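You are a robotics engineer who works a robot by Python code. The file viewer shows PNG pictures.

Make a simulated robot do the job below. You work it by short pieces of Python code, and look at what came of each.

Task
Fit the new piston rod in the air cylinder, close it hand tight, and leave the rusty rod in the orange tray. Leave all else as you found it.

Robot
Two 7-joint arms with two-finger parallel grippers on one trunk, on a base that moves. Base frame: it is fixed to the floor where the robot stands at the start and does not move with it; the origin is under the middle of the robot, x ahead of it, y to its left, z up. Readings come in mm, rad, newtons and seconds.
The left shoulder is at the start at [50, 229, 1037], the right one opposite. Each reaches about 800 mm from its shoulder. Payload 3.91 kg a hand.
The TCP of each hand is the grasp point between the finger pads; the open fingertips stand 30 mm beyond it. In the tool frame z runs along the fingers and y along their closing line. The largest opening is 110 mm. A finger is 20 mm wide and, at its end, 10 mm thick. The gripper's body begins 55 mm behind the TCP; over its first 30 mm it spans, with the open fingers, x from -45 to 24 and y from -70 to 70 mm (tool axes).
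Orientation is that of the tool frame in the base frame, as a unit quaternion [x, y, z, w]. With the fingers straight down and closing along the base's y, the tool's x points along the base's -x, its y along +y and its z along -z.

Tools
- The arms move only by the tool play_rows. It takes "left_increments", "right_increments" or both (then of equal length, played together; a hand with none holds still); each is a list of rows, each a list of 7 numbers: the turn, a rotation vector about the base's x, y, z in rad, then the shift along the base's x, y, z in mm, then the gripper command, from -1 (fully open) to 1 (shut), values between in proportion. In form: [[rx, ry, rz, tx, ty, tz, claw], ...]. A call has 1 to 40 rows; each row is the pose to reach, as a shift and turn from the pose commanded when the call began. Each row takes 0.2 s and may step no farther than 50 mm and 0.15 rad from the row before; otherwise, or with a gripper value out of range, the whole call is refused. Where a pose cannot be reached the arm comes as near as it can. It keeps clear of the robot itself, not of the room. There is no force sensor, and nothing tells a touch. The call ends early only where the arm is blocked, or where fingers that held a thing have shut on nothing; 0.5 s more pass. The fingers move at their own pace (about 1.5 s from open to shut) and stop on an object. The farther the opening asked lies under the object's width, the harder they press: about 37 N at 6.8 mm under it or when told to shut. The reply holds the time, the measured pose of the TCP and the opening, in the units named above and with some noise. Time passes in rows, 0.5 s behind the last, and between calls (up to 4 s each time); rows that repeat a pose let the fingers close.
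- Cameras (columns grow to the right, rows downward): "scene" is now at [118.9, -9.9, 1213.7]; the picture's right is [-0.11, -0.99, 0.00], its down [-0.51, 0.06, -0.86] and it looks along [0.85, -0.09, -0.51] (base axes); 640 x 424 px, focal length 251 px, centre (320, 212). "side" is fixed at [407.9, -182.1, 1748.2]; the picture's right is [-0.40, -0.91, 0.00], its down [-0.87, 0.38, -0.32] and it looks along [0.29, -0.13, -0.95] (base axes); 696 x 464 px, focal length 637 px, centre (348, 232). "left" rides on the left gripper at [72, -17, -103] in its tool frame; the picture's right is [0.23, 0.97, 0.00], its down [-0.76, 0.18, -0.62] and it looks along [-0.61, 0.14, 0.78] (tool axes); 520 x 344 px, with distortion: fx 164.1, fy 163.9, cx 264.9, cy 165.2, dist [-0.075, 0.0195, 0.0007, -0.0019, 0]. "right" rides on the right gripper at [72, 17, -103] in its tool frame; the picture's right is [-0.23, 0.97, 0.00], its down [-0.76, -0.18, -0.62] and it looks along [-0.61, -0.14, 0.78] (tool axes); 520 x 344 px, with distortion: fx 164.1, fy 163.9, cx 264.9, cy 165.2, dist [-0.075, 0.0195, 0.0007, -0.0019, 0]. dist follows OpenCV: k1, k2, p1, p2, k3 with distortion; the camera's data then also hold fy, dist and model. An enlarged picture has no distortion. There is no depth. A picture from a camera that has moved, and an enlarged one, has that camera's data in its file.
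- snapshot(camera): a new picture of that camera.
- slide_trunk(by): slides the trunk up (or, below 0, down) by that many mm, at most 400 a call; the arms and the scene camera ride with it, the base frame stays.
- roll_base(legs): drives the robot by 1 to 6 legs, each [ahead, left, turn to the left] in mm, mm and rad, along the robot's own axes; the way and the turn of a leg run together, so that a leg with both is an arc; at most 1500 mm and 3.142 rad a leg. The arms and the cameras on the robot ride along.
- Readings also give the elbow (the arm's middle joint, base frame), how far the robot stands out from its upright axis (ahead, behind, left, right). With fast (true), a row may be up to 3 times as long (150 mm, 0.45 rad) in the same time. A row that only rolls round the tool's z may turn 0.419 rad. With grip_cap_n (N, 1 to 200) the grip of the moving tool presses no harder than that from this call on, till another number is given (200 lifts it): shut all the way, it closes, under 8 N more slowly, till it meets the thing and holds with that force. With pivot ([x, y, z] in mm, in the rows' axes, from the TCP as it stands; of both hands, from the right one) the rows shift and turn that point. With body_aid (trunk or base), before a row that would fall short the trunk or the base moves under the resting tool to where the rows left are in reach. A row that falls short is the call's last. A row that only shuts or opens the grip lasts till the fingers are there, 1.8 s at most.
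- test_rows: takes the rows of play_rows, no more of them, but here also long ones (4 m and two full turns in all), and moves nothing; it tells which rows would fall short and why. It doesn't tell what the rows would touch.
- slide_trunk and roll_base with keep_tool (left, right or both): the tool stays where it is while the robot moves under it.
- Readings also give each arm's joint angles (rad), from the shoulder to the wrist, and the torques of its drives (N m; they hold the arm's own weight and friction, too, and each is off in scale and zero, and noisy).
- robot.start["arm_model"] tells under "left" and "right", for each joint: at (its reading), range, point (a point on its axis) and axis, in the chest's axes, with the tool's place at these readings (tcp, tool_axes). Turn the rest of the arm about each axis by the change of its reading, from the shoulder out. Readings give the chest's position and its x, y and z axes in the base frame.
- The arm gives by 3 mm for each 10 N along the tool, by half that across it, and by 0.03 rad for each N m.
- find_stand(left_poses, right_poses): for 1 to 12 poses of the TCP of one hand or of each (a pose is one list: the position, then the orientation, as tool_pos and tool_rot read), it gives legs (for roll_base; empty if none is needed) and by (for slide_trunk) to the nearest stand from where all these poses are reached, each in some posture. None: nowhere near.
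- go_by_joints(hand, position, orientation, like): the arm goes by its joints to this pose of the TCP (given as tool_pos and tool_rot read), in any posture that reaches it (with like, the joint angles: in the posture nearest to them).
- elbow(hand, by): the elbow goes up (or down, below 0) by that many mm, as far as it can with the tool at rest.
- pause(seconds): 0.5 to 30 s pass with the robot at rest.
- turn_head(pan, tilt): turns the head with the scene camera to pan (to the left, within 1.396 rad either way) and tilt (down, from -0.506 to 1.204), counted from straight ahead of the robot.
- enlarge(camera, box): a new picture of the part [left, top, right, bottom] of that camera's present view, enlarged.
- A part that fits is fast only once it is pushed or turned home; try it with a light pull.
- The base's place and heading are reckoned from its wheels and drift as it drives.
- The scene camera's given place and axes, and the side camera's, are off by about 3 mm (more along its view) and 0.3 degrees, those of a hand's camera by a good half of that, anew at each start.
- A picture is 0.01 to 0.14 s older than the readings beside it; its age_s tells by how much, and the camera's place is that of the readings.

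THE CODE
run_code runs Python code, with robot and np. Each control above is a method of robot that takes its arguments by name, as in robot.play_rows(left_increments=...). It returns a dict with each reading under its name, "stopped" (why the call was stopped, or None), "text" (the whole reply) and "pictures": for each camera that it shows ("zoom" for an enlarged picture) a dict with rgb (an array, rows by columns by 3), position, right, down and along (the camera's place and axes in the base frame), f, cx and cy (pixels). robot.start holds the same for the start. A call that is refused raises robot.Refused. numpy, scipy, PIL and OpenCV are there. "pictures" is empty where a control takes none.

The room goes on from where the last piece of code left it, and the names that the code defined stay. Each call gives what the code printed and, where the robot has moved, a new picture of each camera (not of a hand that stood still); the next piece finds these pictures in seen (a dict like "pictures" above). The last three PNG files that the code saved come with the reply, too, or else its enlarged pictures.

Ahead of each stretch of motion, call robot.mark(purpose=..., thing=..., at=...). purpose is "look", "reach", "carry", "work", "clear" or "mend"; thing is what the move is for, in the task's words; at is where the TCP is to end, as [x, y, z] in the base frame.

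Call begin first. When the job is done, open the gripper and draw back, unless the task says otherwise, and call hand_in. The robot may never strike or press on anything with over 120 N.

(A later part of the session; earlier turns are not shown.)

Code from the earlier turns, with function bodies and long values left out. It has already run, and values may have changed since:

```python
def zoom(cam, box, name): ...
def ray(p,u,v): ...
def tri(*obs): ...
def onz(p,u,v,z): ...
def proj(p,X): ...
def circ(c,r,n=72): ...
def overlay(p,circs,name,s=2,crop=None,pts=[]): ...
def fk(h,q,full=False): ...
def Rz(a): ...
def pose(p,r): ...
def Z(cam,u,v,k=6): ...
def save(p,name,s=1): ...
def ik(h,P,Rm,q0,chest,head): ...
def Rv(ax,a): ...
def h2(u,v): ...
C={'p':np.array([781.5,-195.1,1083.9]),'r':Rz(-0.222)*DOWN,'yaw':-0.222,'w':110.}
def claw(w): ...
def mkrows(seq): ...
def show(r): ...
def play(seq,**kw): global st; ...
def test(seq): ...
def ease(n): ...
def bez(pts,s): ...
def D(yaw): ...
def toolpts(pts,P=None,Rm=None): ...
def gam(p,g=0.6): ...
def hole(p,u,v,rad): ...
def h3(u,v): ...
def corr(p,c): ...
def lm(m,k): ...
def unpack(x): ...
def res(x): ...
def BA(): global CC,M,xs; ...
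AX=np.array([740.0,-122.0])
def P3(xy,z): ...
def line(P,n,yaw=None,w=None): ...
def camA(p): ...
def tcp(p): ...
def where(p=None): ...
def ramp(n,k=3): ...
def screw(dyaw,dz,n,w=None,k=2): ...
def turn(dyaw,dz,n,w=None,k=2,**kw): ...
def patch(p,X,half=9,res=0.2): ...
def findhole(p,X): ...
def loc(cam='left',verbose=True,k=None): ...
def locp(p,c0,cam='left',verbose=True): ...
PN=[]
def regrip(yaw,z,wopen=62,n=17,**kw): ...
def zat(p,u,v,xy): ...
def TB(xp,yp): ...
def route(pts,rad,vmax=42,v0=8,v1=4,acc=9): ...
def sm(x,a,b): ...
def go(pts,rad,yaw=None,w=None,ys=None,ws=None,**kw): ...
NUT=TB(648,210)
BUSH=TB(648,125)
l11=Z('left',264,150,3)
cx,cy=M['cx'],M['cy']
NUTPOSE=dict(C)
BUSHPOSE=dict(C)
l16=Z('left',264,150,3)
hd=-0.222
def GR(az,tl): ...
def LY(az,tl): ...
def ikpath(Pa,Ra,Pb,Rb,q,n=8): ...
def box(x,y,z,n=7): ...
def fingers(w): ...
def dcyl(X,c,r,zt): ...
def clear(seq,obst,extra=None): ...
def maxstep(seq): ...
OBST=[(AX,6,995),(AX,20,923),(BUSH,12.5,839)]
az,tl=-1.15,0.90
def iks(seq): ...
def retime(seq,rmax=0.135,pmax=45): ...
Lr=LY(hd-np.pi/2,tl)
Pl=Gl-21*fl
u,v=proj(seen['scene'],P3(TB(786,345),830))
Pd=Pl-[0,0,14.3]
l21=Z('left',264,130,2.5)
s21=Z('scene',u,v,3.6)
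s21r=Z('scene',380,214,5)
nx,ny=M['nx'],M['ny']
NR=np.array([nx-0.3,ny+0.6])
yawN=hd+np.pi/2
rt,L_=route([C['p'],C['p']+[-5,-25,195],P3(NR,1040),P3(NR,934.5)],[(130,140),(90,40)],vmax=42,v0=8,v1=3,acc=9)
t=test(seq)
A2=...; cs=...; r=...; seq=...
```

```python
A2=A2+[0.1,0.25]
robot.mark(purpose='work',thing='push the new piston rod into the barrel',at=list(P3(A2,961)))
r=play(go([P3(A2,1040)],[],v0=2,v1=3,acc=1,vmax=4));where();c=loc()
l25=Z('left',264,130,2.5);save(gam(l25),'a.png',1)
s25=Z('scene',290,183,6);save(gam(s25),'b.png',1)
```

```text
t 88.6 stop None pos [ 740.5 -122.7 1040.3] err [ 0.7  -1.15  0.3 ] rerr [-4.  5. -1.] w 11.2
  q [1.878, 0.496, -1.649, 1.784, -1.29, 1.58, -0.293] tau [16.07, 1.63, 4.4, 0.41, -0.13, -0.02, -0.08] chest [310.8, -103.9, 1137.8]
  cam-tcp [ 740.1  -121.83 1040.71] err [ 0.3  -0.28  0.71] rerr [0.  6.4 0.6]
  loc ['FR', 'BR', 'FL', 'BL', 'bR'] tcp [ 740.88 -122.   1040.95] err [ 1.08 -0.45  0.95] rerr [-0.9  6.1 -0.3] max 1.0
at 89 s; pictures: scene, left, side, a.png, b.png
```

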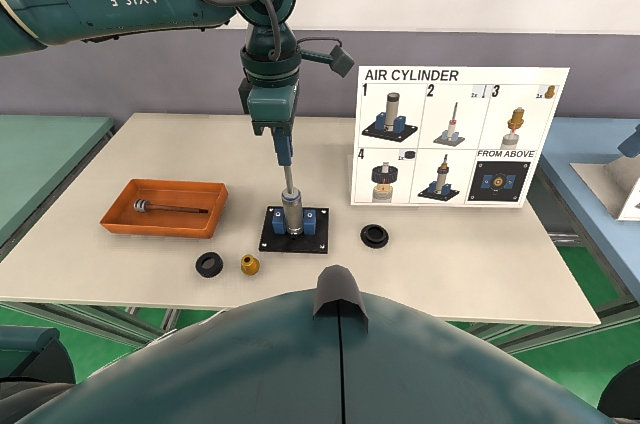

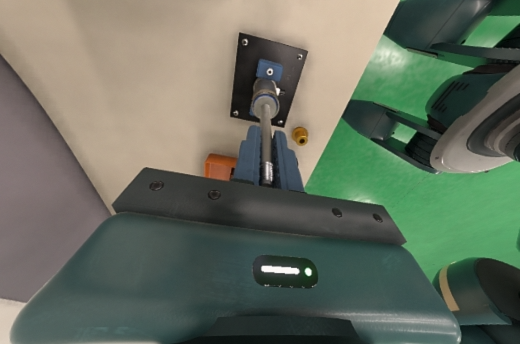

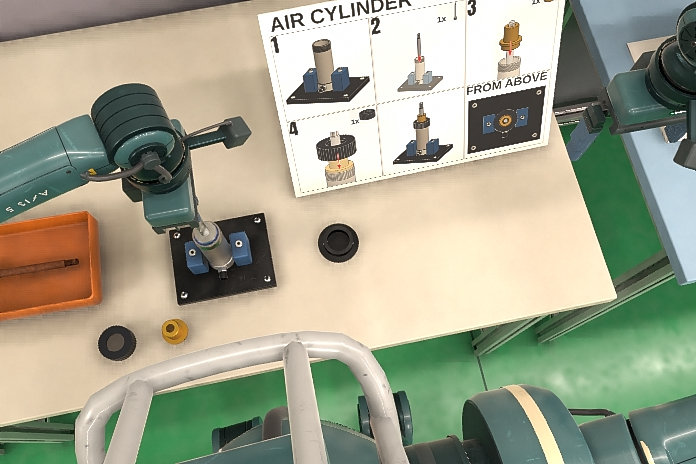

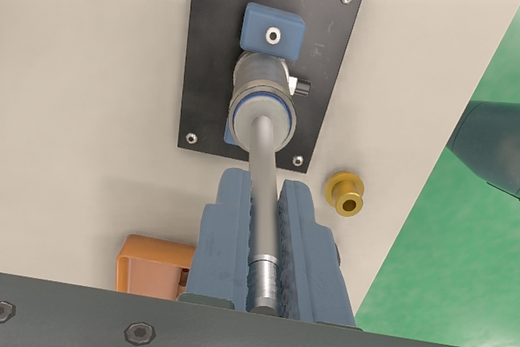

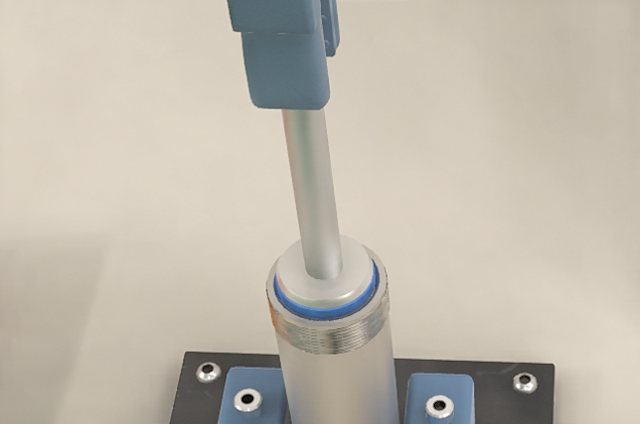

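```python
r=play(go([P3(A2+[-0.2,0],959.8)],[],v0=4,v1=1.5,acc=3,vmax=13));where();c=loc()
l26=Z('left',264,130,2.5);save(gam(l26),'a.png',1)
```

```text
t 90.9 stop None pos [ 739.9 -122.   962.9] err [ 0.3  -0.45  3.1 ] rerr [-4. -1. -1.] w 11.2
  q [1.745, 0.501, -1.731, 1.833, -1.443, 1.456, -0.258] tau [13.8, 1.29, 3.27, 1.0, 0.17, -0.14, -0.14] chest [310.5, -103.8, 1137.9]
  cam-tcp [ 739.93 -123.14  963.25] err [ 0.33 -1.59  3.45] rerr [-2.  -0.6 -0.8]
  loc ['FR', 'BR', 'BL', 'bR'] tcp [ 739.91 -122.39  963.17] err [ 0.31 -0.84  3.37] rerr [-0.6  0.3 -1. ] max 0.7
at 91 s; pictures: scene, left, side, a.png
```

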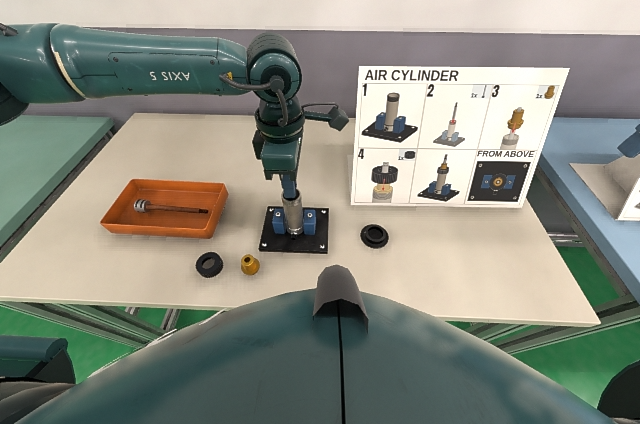

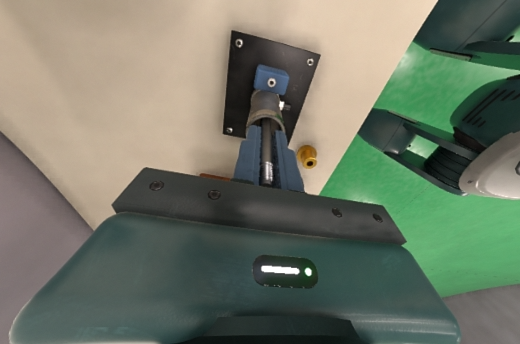

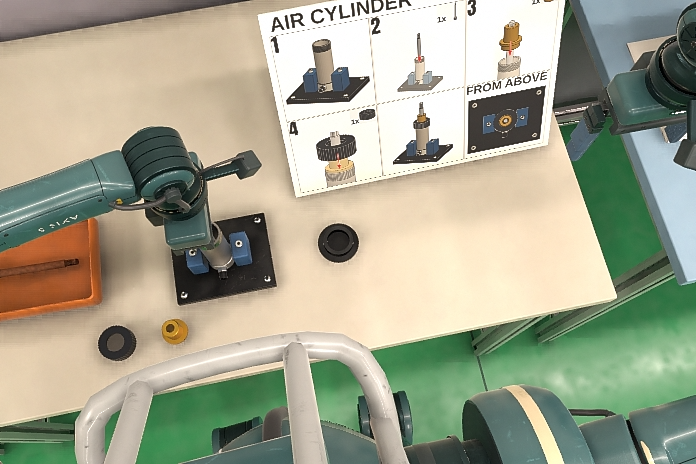

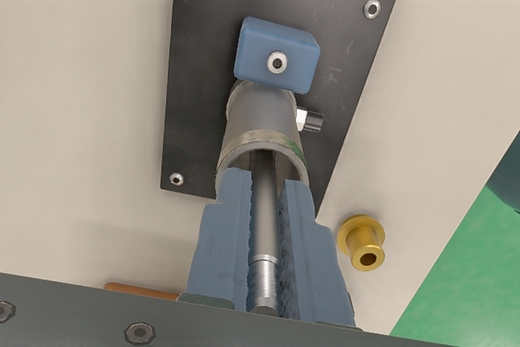

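```python
robot.mark(purpose='clear',thing='new piston rod',at=list(P3(A2,962)))
r=play([(C['p'],C['r'],40)]);where()
P0=C['p'].copy();Pb=BUSHPOSE['p']+[0,0,0.0]
n=17;ss=ramp(n,3);ys_=np.r_[0,0,0,ramp(11,2),1,1,1]
seq=[(bez([P0,P0+[6,25,150],Pb+[0,0,230],Pb+[0,0,110],Pb],s),D(yawN+(3.7-yawN)*y),40) for s,y in zip(ss,ys_)]
clear(seq,OBST);print(maxstep(seq));t=test(seq)
```

```text
t 91.7 stop None pos [ 740.3 -122.7  959.5] err [ 0.7  -1.15 -0.3 ] rerr [-4. -1. -1.] w 40.0
  q [1.742, 0.499, -1.737, 1.833, -1.449, 1.45, -0.258] tau [15.73, 1.82, 4.24, 0.93, -0.06, 0.09, -0.11] chest [310.7, -103.9, 1137.8]
  cam-tcp [ 739.83 -124.41  959.73] err [ 0.23 -2.86 -0.07] rerr [-3.6  0.7 -1.3]
[ 740. -120.  970.] body [30, 102, 189] fing [13, 17, 130] zmin 940
[ 739. -115.  989.] body [49, 121, 207] fing [12, 36, 143] zmin 959
[ 737. -108. 1012.] body [72, 144, 229] fing [8, 59, 159] zmin 982
[ 730.  -96. 1034.] body [94, 166, 250] fing [12, 81, 175] zmin 1004
[ 721.  -84. 1047.] body [107, 179, 263] fing [31, 94, 184] zmin 1017
[ 711.  -72. 1051.] body [114, 183, 267] fing [48, 101, 187] zmin 1021
[ 701.  -60. 1048.] body [116, 182, 264] fing [63, 105, 182] zmin 1018
[ 691.  -50. 1039.] body [112, 175, 255] fing [70, 101, 172] zmin 1009
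[ 682.  -41. 1024.] body [102, 162, 240] fing [73, 92, 155] zmin 994
[ 674.  -33. 1004.] body [82, 141, 220] fing [75, 79, 135] zmin 974
[668. -27. 980.] body [57, 115, 196] fing [78, 69, 111] zmin 950
[664. -23. 952.] body [41, 88, 168] fing [81, 67, 83] zmin 922
[661. -21. 923.] body [45, 63, 139] fing [85, 71, 54] zmin 893
[660. -20. 892.] body [48, 42, 108] fing [87, 73, 24] zmin 862
[660. -19. 868.] body [48, 34, 84] fing [88, 74, 7] zmin 838
[660. -19. 852.] body [49, 35, 68] fing [88, 74, 7] zmin 822
[660. -19. 845.] body [49, 35, 61] fing [88, 74, 7] zmin 815
(17, np.float64(31.005601870367855), 0.26124485257834495)
every row is in reach
at 92 s; pictures: scene, left, side
```

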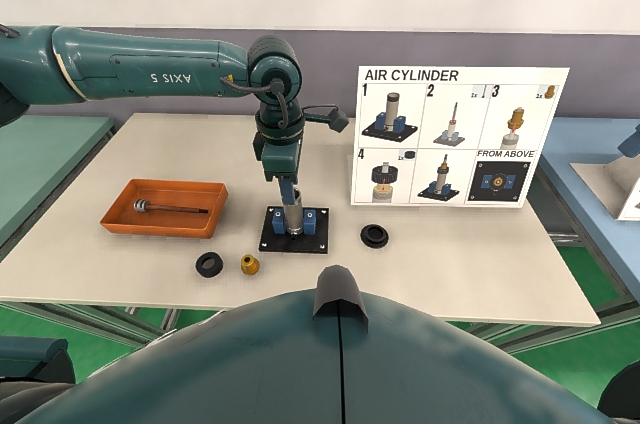

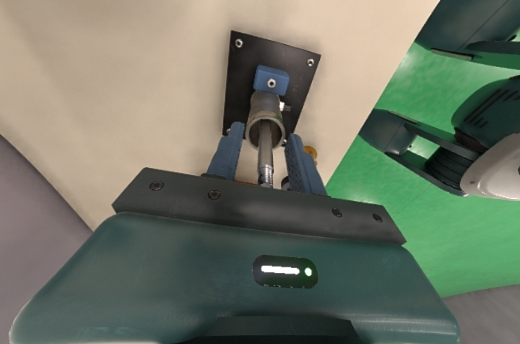

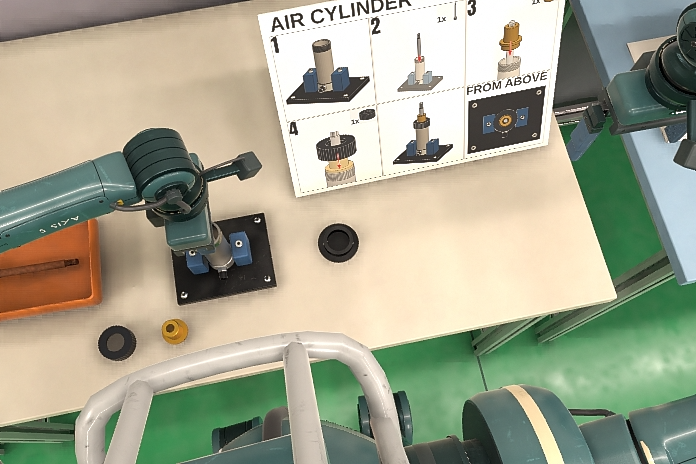

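```python
seq=[(bez([P0,P0+[12,20,160],Pb+[0,0,230],Pb+[0,0,100],Pb],s),D(yawN+(3.7-yawN)*y),40) for s,y in zip(ss,ys_)]
robot.mark(purpose='reach',thing='brass guide bush',at=list(Pb))
try:r=play(seq)
except robot.Refused as e:
    print(e);r=play(retime(seq))
C['yaw']=3.7;where()
l27=Z('left',264,150,3)
save(np.hstack([gam(l16)['rgb'][50:250,150:380],gam(l27)['rgb'][50:250,150:380]]),'a.png',3)
cs=loc('scene');s27=Z('scene',292,188,6);cd=loc('side');d27=Z('side',212,240,6)
overlay(corr(s27,cs),[((cx,cy,M['ztop']),4),((cx,cy,922.8),19.3)],'b.png',s=4,crop=[220,50,400,340])
overlay(corr(d27,cd),[((cx,cy,M['ztop']),4),((cx,cy,922.8),19.3)],'c.png',s=4,crop=[200,40,440,320])
```

```text
row 5 steps farther than a row can; nothing moved
t 97.1 stop None pos [660.  -19.7 845.3] err [ 0.34 -0.27  0.7 ] rerr [ 2.  1. -3.] w 40.0
  q [1.712, 0.754, -2.122, 2.248, -1.784, 1.157, 2.285] tau [11.73, 1.33, 3.08, 2.49, -0.14, 0.03, -0.08] chest [310.0, -103.4, 1138.1]
  cam-tcp [661.07 -19.95 845.49] err [ 1.41 -0.52  0.89] rerr [-0.7 -0.9 -6.5]
  loc scene ['BR', 'FL', 'BL', 'bR', 'bL'] [ 0.29  0.57 -0.38  1.07 -0.16 -0.31] 0.6
  loc side ['bL'] [ 0.11  0.11  0.02 -0.42  0.42 -0.11] 0.2
at 97 s; pictures: scene, left, side, a.png, b.png, c.png
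```

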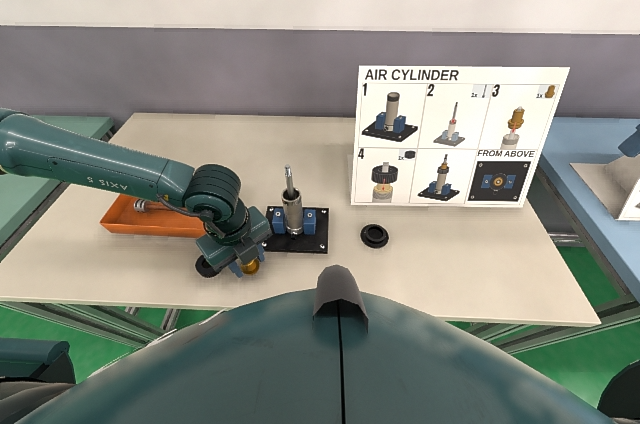

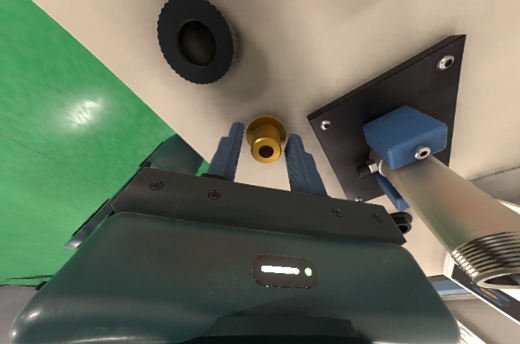

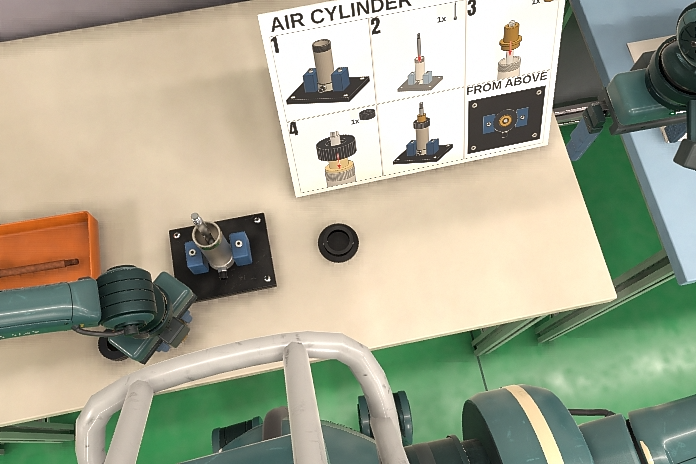

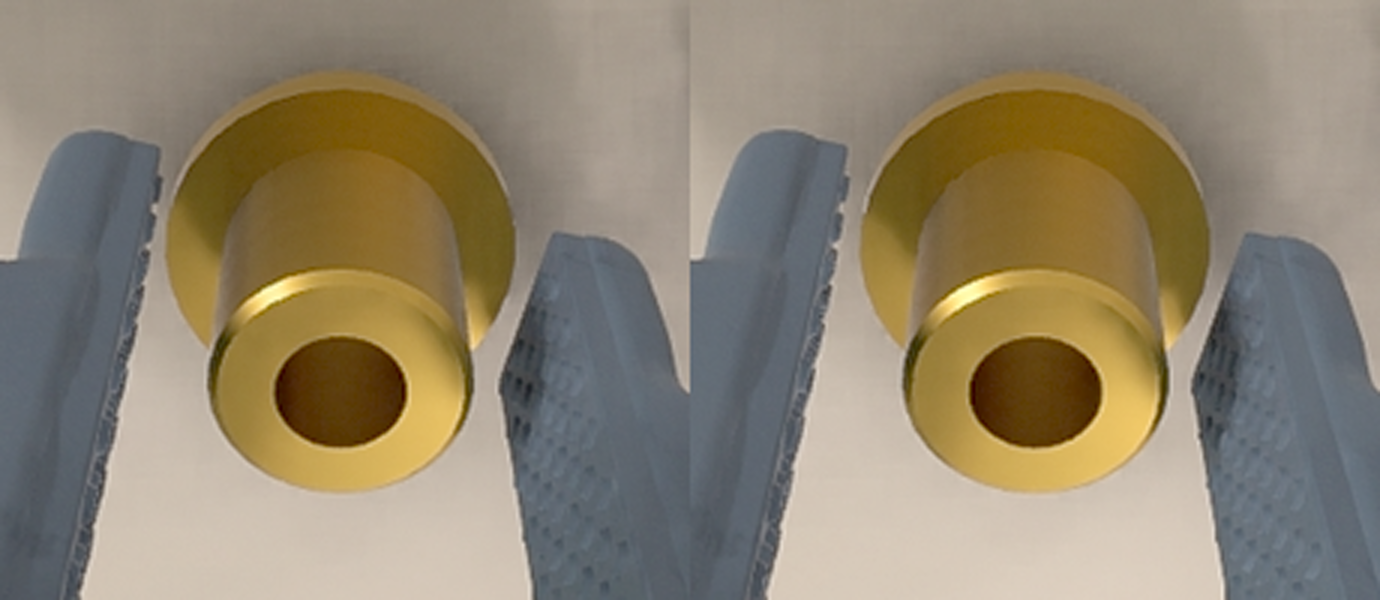

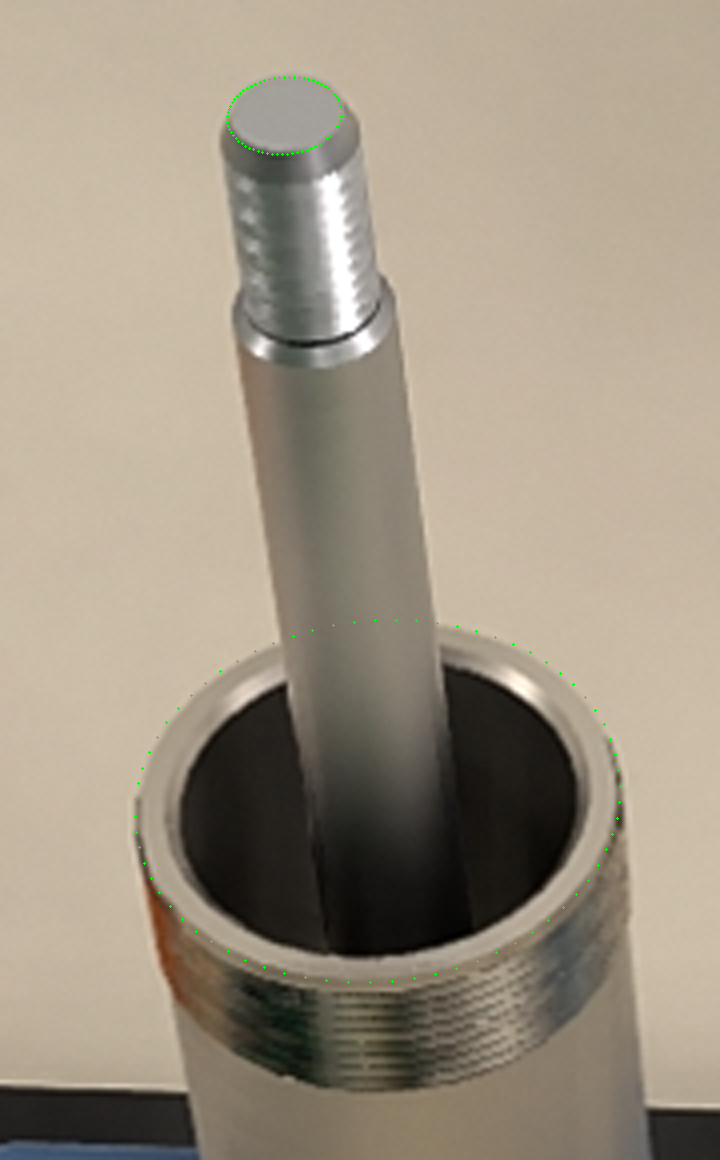

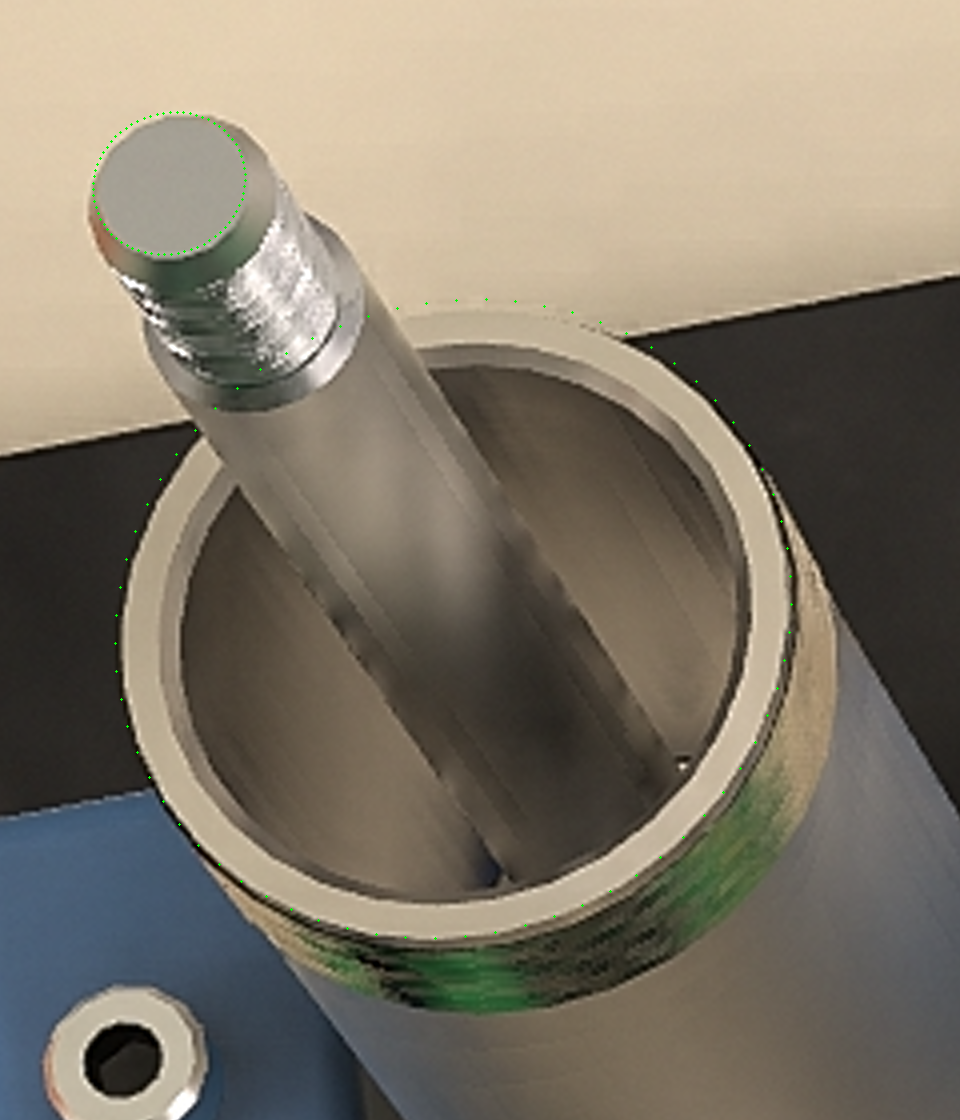

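```python
r=play([(C['p'],C['r'],0)])
if 21<r['left_grip_width']<26:
    robot.mark(purpose='carry',thing='brass guide bush, over the new rod',at=list(P3(AX,1047)))
    A3=AX+[-0.1,0]
    seq=go([P3(BUSH,1072),P3(A3,1078),P3(A3,1047)],[(110,75),(40,20)],v0=4,v1=2,acc=6,vmax=38)
    r=play(seq);where();c=loc()
    l28=Z('left',264,150,3);Pt=tcp(corr(l28,c-CC['l']))[0];dz=Pt[2]-960.9
    overlay(gam(corr(l28,c)),[((cx,cy,M['zbush']+dz),11.5),((cx,cy,M['zbush']+dz),6.2),((cx,cy,926.6+dz),18.6)],'a.png',s=4,crop=[150,0,380,250])
    cs=loc('scene');s28=Z('scene',287,165,6)
    overlay(gam(corr(s28,cs),.8),[((cx,cy,926.6+dz),18.6),((cx,cy,914.7+dz),15.7),((cx,cy,975),6)],'b.png',s=4,crop=[220,50,420,320])
```

```text
t 97.9 stop None pos [659.9 -19.7 845.2] err [ 0.24 -0.27  0.6 ] rerr [2. 1. 3.] w 23.7
  q [1.71, 0.756, -2.121, 2.248, -1.785, 1.157, 2.293] tau [12.52, 1.49, 3.15, 2.39, -0.12, 0.12, -0.12] chest [310.0, -103.4, 1138.1]
t 101.7 stop None pos [ 740.9 -121.  1046.8] err [ 1.   1.  -0.2] rerr [2. 1. 3.] w 23.7
  q [2.03, 0.473, -1.81, 1.775, -1.176, 1.475, 2.018] tau [15.51, 0.8, 4.15, -0.58, -0.18, 0.01, -0.07] chest [310.1, -103.4, 1137.7]
  cam-tcp [ 741.32 -122.74 1047.92] err [ 1.42 -0.74  0.92] rerr [-0.   0.3  2.3]
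  loc ['BR', 'FL', 'BL', 'bL'] tcp [ 740.57 -121.88 1047.91] err [0.67 0.12 0.91] rerr [1.1 1.5 3. ] max 1.0
  loc scene ['BR', 'BL', 'bR', 'bL'] [ 0.27  0.96 -0.21  1.79 -0.03  0.01] 1.0
at 102 s; pictures: scene, left, side, a.png, b.png
```

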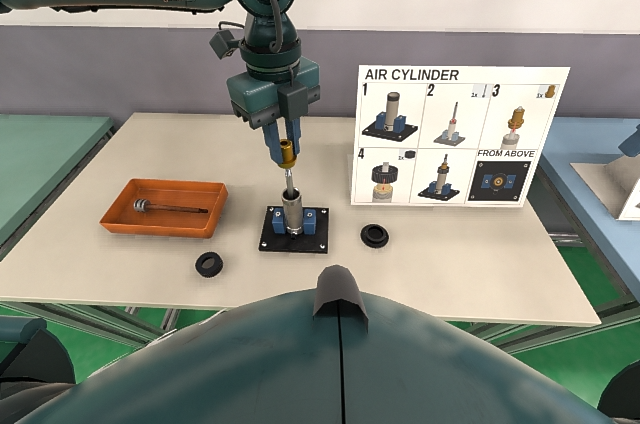

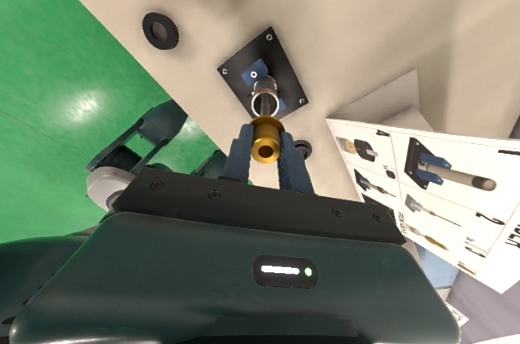

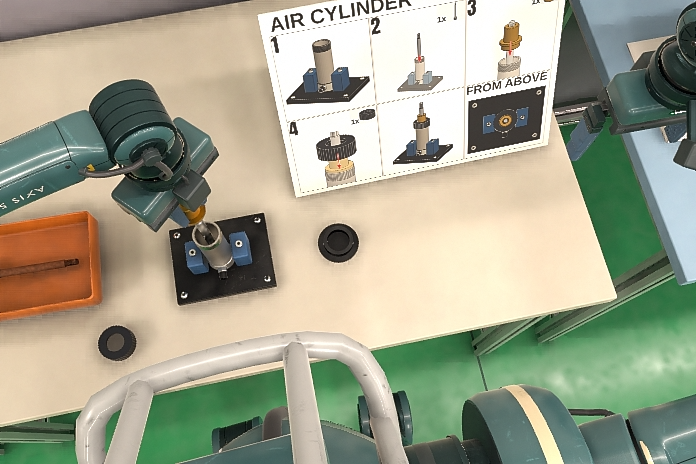

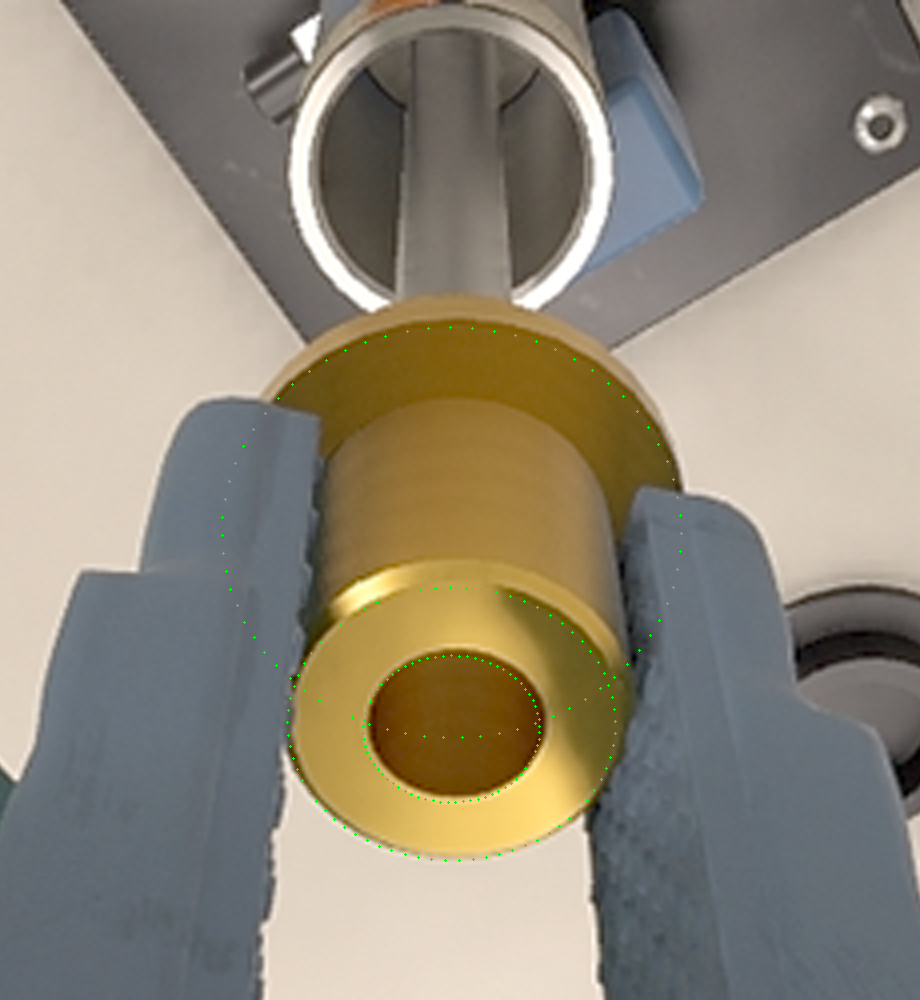

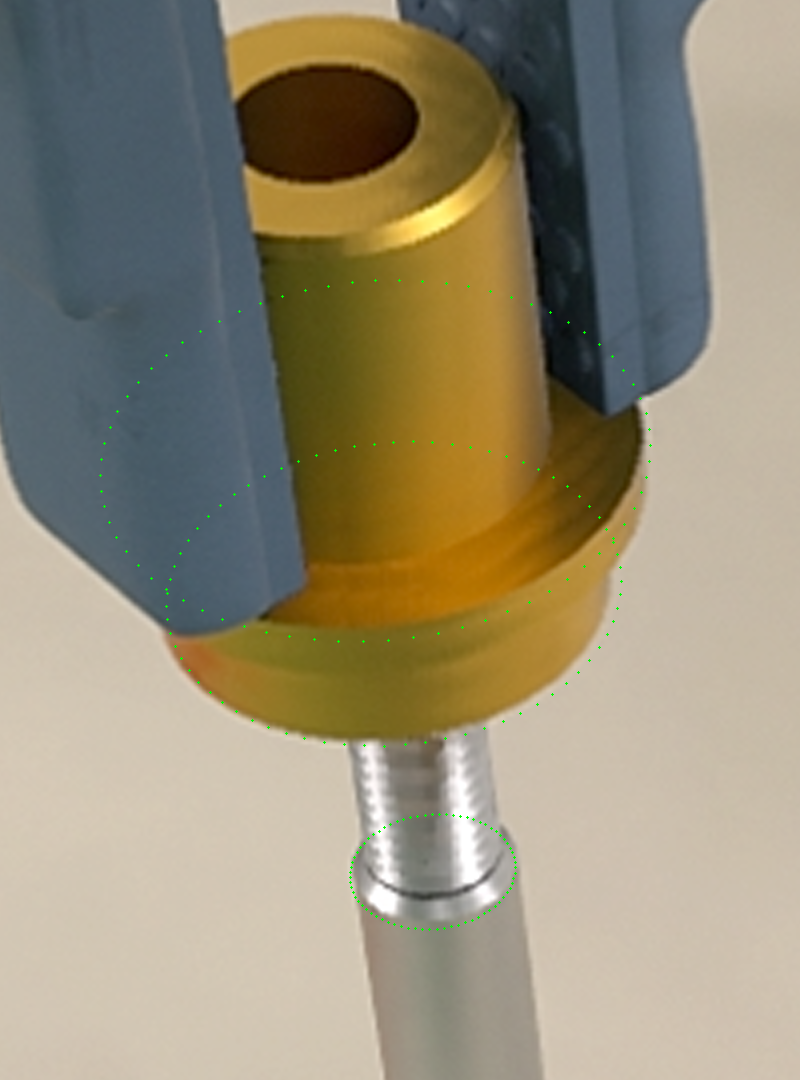

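```python
A3=A3+[-0.3,-0.5]
robot.mark(purpose='work',thing='slide the brass guide bush down into the barrel',at=list(P3(A3,957)))
r=play(go([P3(A3,1010)],[],v0=2.5,v1=4,acc=1.5,vmax=5));where();c=loc()
Pt=tcp(corr(PN[-1][1],c-CC['l']))[0]
l29=Z('left',264,150,3);save(gam(l29),'a.png',1)
if not r['stopped'] and abs(Pt[2]-1010.6)<1.2:
    A3=A3-0.6*(Pt[:2]-[740.1,-122.4])
    r=play(go([P3(A3,964)],[],v0=5,v1=1.5,acc=2,vmax=9));where();c=loc()
    l30=Z('left',264,150,3);save(gam(l30),'b.png',1)
    s30=Z('scene',292,188,6);save(gam(s30,.8),'c.png',1)
```

```text
t 103.7 stop None pos [ 740.3 -123.2 1010.9] err [ 0.7 -0.7  0.9] rerr [2. 1. 3.] w 23.7
  q [1.97, 0.469, -1.85, 1.806, -1.243, 1.41, 2.044] tau [16.83, 0.91, 4.47, -0.25, -0.06, 0.13, -0.06] chest [310.1, -103.4, 1137.7]
  cam-tcp [ 740.07 -123.37 1011.1 ] err [ 0.47 -0.87  1.1 ] rerr [2.1 0.3 3.3]
  loc ['BR', 'FL', 'BL', 'bL'] tcp [ 740.22 -122.86 1010.69] err [ 0.62 -0.36  0.69] rerr [2.2 0.7 2.5] max 0.7
t 105.8 stop None pos [ 740.2 -122.7  963.3] err [ 0.67 -0.48 -0.7 ] rerr [4. 1. 3.] w 23.7
  q [1.894, 0.463, -1.901, 1.827, -1.33, 1.332, 2.072] tau [16.32, 1.13, 4.26, 0.56, -0.17, 0.01, -0.07] chest [310.2, -103.4, 1137.7]
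  cam-tcp [ 739.29 -124.12  964.52] err [-0.24 -1.9   0.52] rerr [1.6 0.1 3.4]
  loc ['BR', 'FL', 'BL', 'bL'] tcp [ 739.86 -122.75  964.64] err [ 0.33 -0.52  0.64] rerr [3.1 0.8 3.3] max 0.9
at 106 s; pictures: scene, left, side, a.png, b.png, c.png
```

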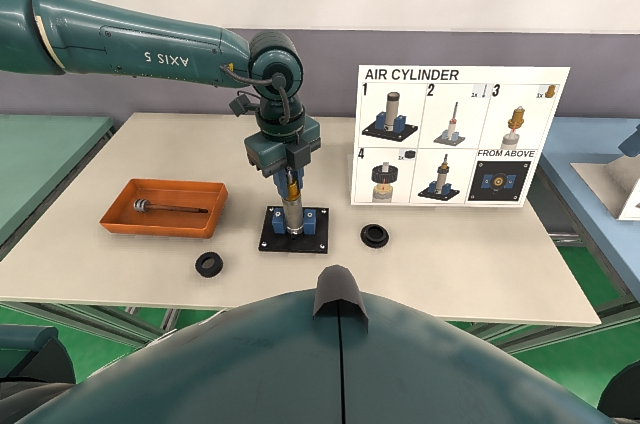

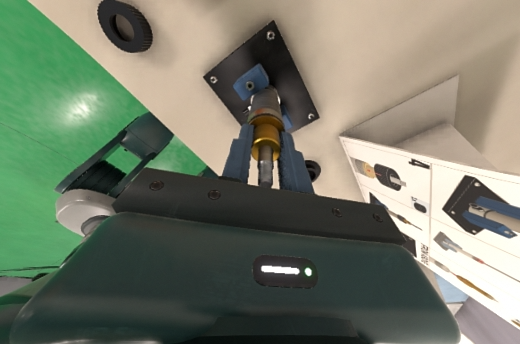

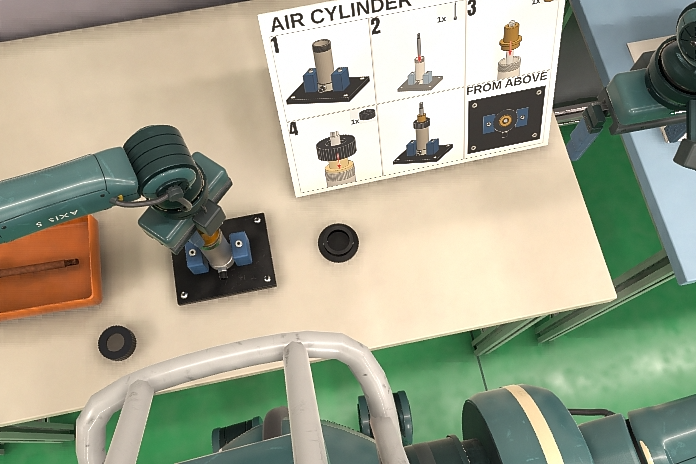

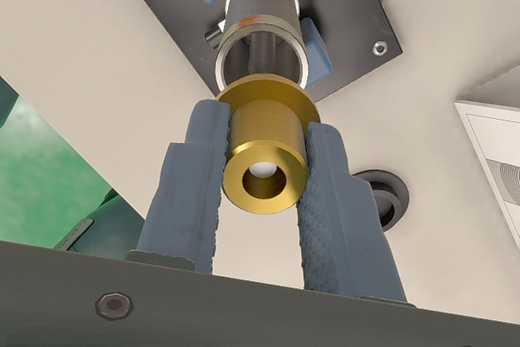

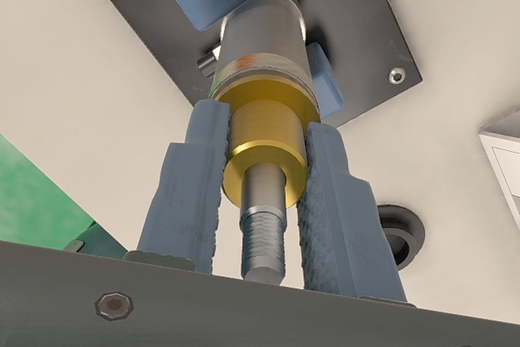

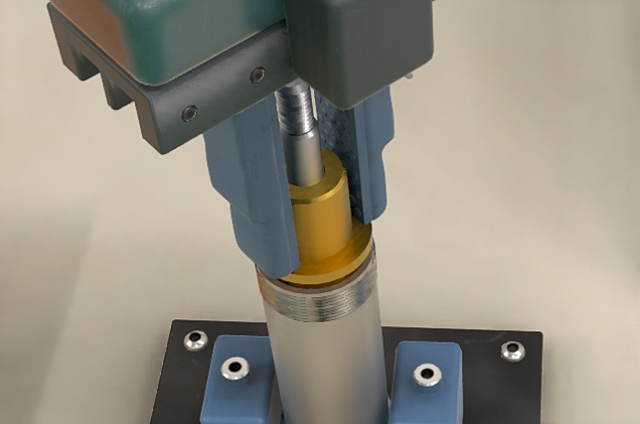

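```python
r=play(line(P3(A3,956.8),4));where();c=loc()
Pt=tcp(corr(PN[-1][1],c-CC['l']))[0]
if abs(Pt[2]-960.9)<0.7:
    robot.mark(purpose='clear',thing='brass guide bush',at=list(P3(A3,957)))
    r=play([(C['p'],C['r'],44)])
cs=loc('scene');s31=Z('scene',292,188,6)
overlay(gam(corr(s31,cs),.8),[((cx,cy,M['zbush']),11.5),((cx,cy,927),19),((cx,cy,923),19),((cx,cy,911),20)],'b.png',s=4,crop=[220,100,400,340])
P0=C['p'].copy()
seq=go([P3(A3,1058),P3(NUT,1045),NUTPOSE['p']],[(38,45),(100,140)],yaw=4.1,w=66,ys=(60,50),ws=(10,80),v0=8,v1=2.5,acc=9)
clear(seq,[(AX,6,995),(NUT,25,819)]);print(maxstep(seq))
```

```text
t 106.7 stop None pos [ 740.5 -123.3  959.2] err [ 0.97 -1.08  2.4 ] rerr [ 1. -2.  3.] w 23.7
  q [1.885, 0.464, -1.906, 1.831, -1.342, 1.323, 2.075] tau [13.23, 1.21, 3.32, 0.68, -0.3, -0.35, -0.11] chest [309.7, -103.3, 1137.8]
  cam-tcp [ 741.14 -123.29  958.63] err [ 1.61 -1.06  1.83] rerr [-0.1 -3.4  3.1]
  loc ['BR', 'FL', 'BL', 'bL'] tcp [ 739.81 -122.66  960.41] err [ 0.28 -0.44  3.61] rerr [ 0.8 -1.1  3.1] max 1.4
t 107.5 stop None pos [ 740.  -122.1  956.4] err [ 0.47  0.12 -0.4 ] rerr [-0. -0.  3.] w 43.6
  q [1.881, 0.464, -1.909, 1.833, -1.347, 1.316, 2.077] tau [16.11, 1.91, 4.01, 0.7, -0.1, 0.08, -0.1] chest [310.0, -103.4, 1137.6]
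  loc scene ['BR', 'BL', 'bR', 'bL'] [ 0.17  1.03 -0.31  1.9   0.13  0.04] 1.0
[ 740. -122.  969.] body [29, 225] fing [16, 178] zmin 939
[ 740. -122.  990.] body [50, 244] fing [16, 193] zmin 960
[ 740. -122. 1020.] body [80, 272] fing [17, 215] zmin 990
[ 734. -105. 1052.] body [112, 297] fing [27, 231] zmin 1022
[ 721.  -66. 1054.] body [114, 292] fing [31, 216] zmin 1024
[ 708.  -27. 1051.] body [112, 287] fing [57, 204] zmin 1021
[ 696.   11. 1039.] body [111, 275] fing [90, 190] zmin 1009
[ 686.   40. 1012.] body [105, 248] fing [119, 163] zmin 982
[681.  56. 974.] body [100, 210] fing [136, 125] zmin 944
[679.  62. 939.] body [101, 175] fing [143, 90] zmin 909
[678.  63. 907.] body [103, 143] fing [144, 59] zmin 877
[678.  64. 881.] body [103, 117] fing [145, 33] zmin 851
[678.  64. 861.] body [103, 97] fing [145, 14] zmin 831
[678.  64. 845.] body [103, 81] fing [145, 8] zmin 815
[678.  64. 835.] body [103, 71] fing [145, 8] zmin 805
[678.  64. 830.] body [103, 66] fing [145, 8] zmin 800
(16, np.float64(41.52488782496298), 0.05982658239638236)
at 108 s; pictures: scene, left, side, b.png
```

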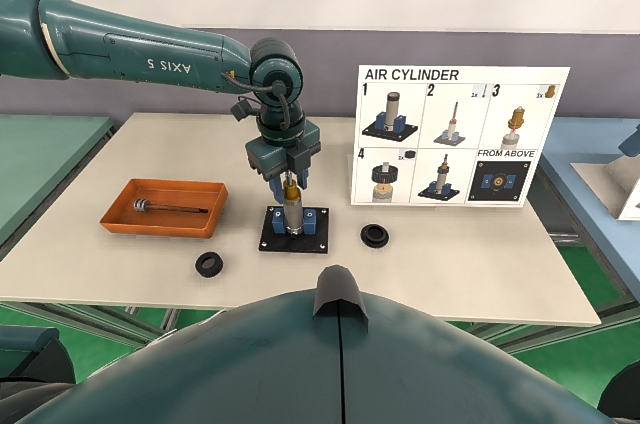

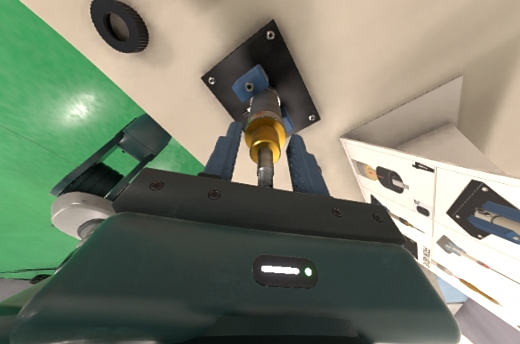

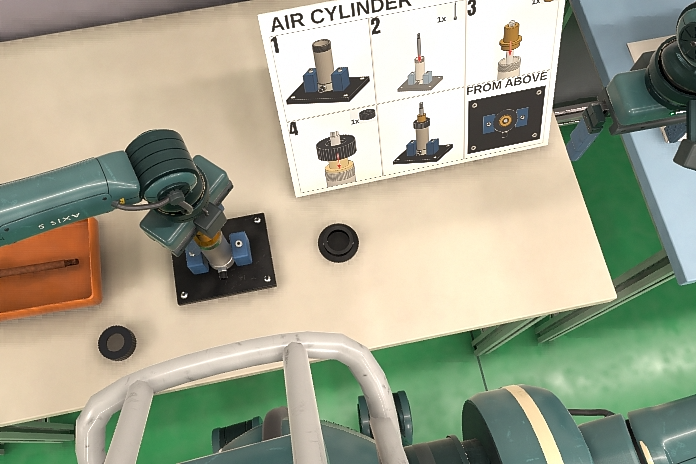

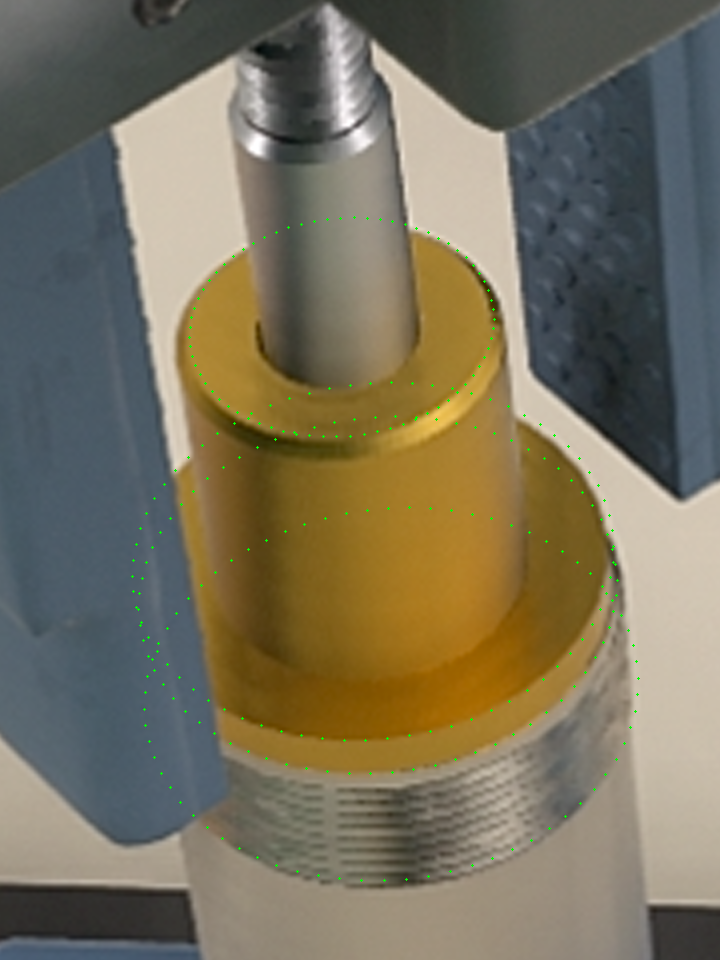

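```python
Pn=NUTPOSE['p']+[0,0,0.7]
seq=go([P3(A3,1058),P3(NUT,1045),Pn],[(38,45),(100,140)],yaw=4.1,w=66,ys=(60,50),ws=(10,80),v0=8,v1=2,acc=8)
robot.mark(purpose='reach',thing='ring nut',at=list(Pn))
r=play(seq);C['yaw']=4.1;where()
l32=Z('left',264,150,3)
save(np.hstack([gam(l11)['rgb'][40:260,140:390],gam(l32)['rgb'][40:260,140:390]]),'a.png',3)
```

```text
t 111.2 stop None pos [679.5  64.2 831.1] err [1.29 0.67 0.1 ] rerr [-1. -3.  0.] w 63.8
  q [1.679, 1.084, -2.149, 2.262, -1.857, 1.171, 2.403] tau [10.32, 1.18, 2.98, 2.65, -0.16, 0.05, -0.09] chest [311.4, -102.5, 1137.0]
  cam-tcp [680.09  63.83 831.8 ] err [1.88 0.31 0.8 ] rerr [-0.5 -4.9 -0.3]
at 111 s; pictures: scene, left, side, a.png
```

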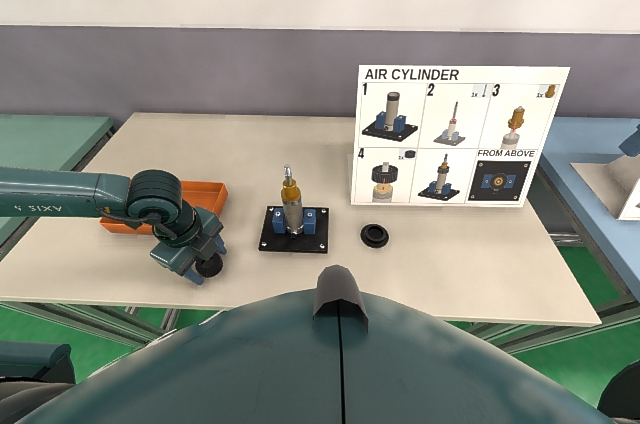

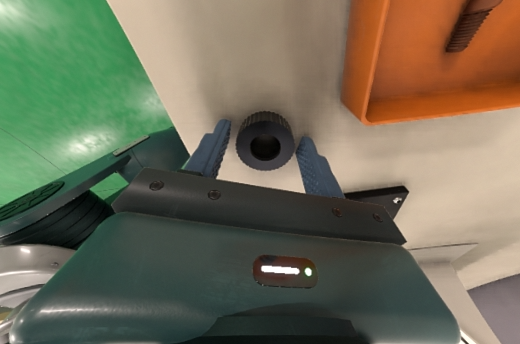

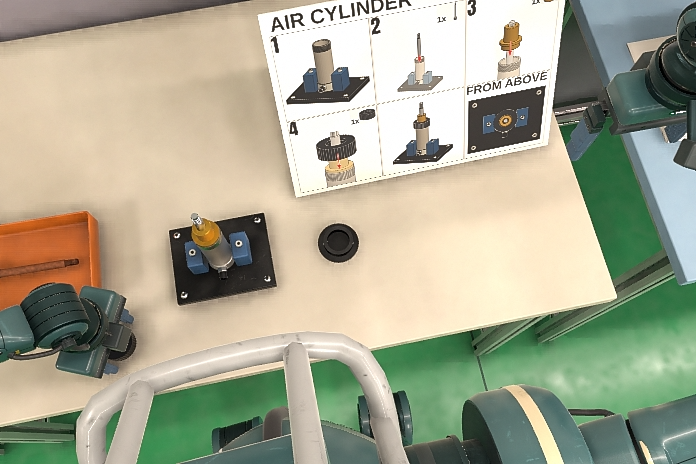

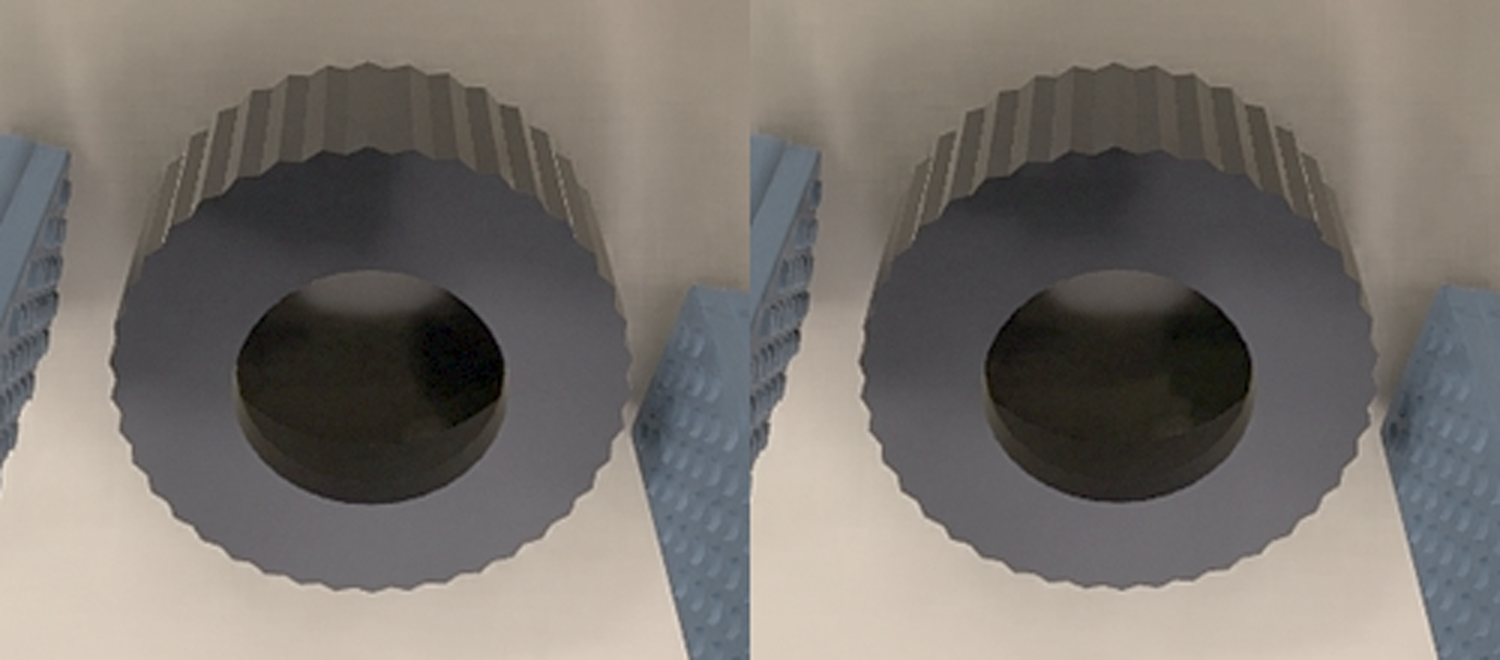

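```python
r=play([(C['p'],C['r'],0)])
if 46<r['left_grip_width']<51:
    A4=AX+[-0.2,0.1]
    robot.mark(purpose='carry',thing='ring nut, onto the barrel',at=list(P3(A4,947)))
    seq=go([P3(NUT,1060),P3(A4,1072),P3(A4,975)],[(130,95),(48,30)],yaw=4.48,ys=(40,90),v0=4,v1=2,acc=6,vmax=38)
    r=play(seq);C['yaw']=4.48;where();c=loc()
    l33=Z('left',264,150,3);Pt=tcp(corr(l33,c-CC['l']))[0];zt_=Pt[2]-13.2
    overlay(gam(corr(l33,c)),[((cx,cy,zt_),25),((cx,cy,zt_),13),((cx,cy,M['ztop']),4)],'a.png',s=4,crop=[140,30,390,300])
```

```text
t 112.3 stop None pos [679.3  63.1 830.2] err [ 1.09 -0.43 -0.8 ] rerr [-1. -3.  0.] w 49.0
  q [1.677, 1.082, -2.147, 2.262, -1.857, 1.171, 2.407] tau [10.25, 0.04, 3.15, 2.53, -0.1, 0.15, -0.08] chest [311.3, -102.5, 1137.0]
t 116.6 stop None pos [ 739.6 -123.9  974.2] err [-0.2 -2.  -0.8] rerr [ 3.  2. -1.] w 49.0
  q [1.913, 0.464, -1.892, 1.824, -1.307, 1.347, 2.838] tau [16.12, 1.21, 4.05, 0.59, -0.14, 0.07, -0.08] chest [310.0, -103.4, 1136.7]
  cam-tcp [ 740.54 -124.36  974.25] err [ 0.74 -2.46 -0.75] rerr [ 2.   2.1 -3.6]
  loc ['FL', 'BL', 'bL'] tcp [ 740.15 -123.1   975.8 ] err [ 0.35 -1.2   0.8 ] rerr [ 2.   2.5 -3. ] max 2.0
at 117 s; pictures: scene, left, side, a.png
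```

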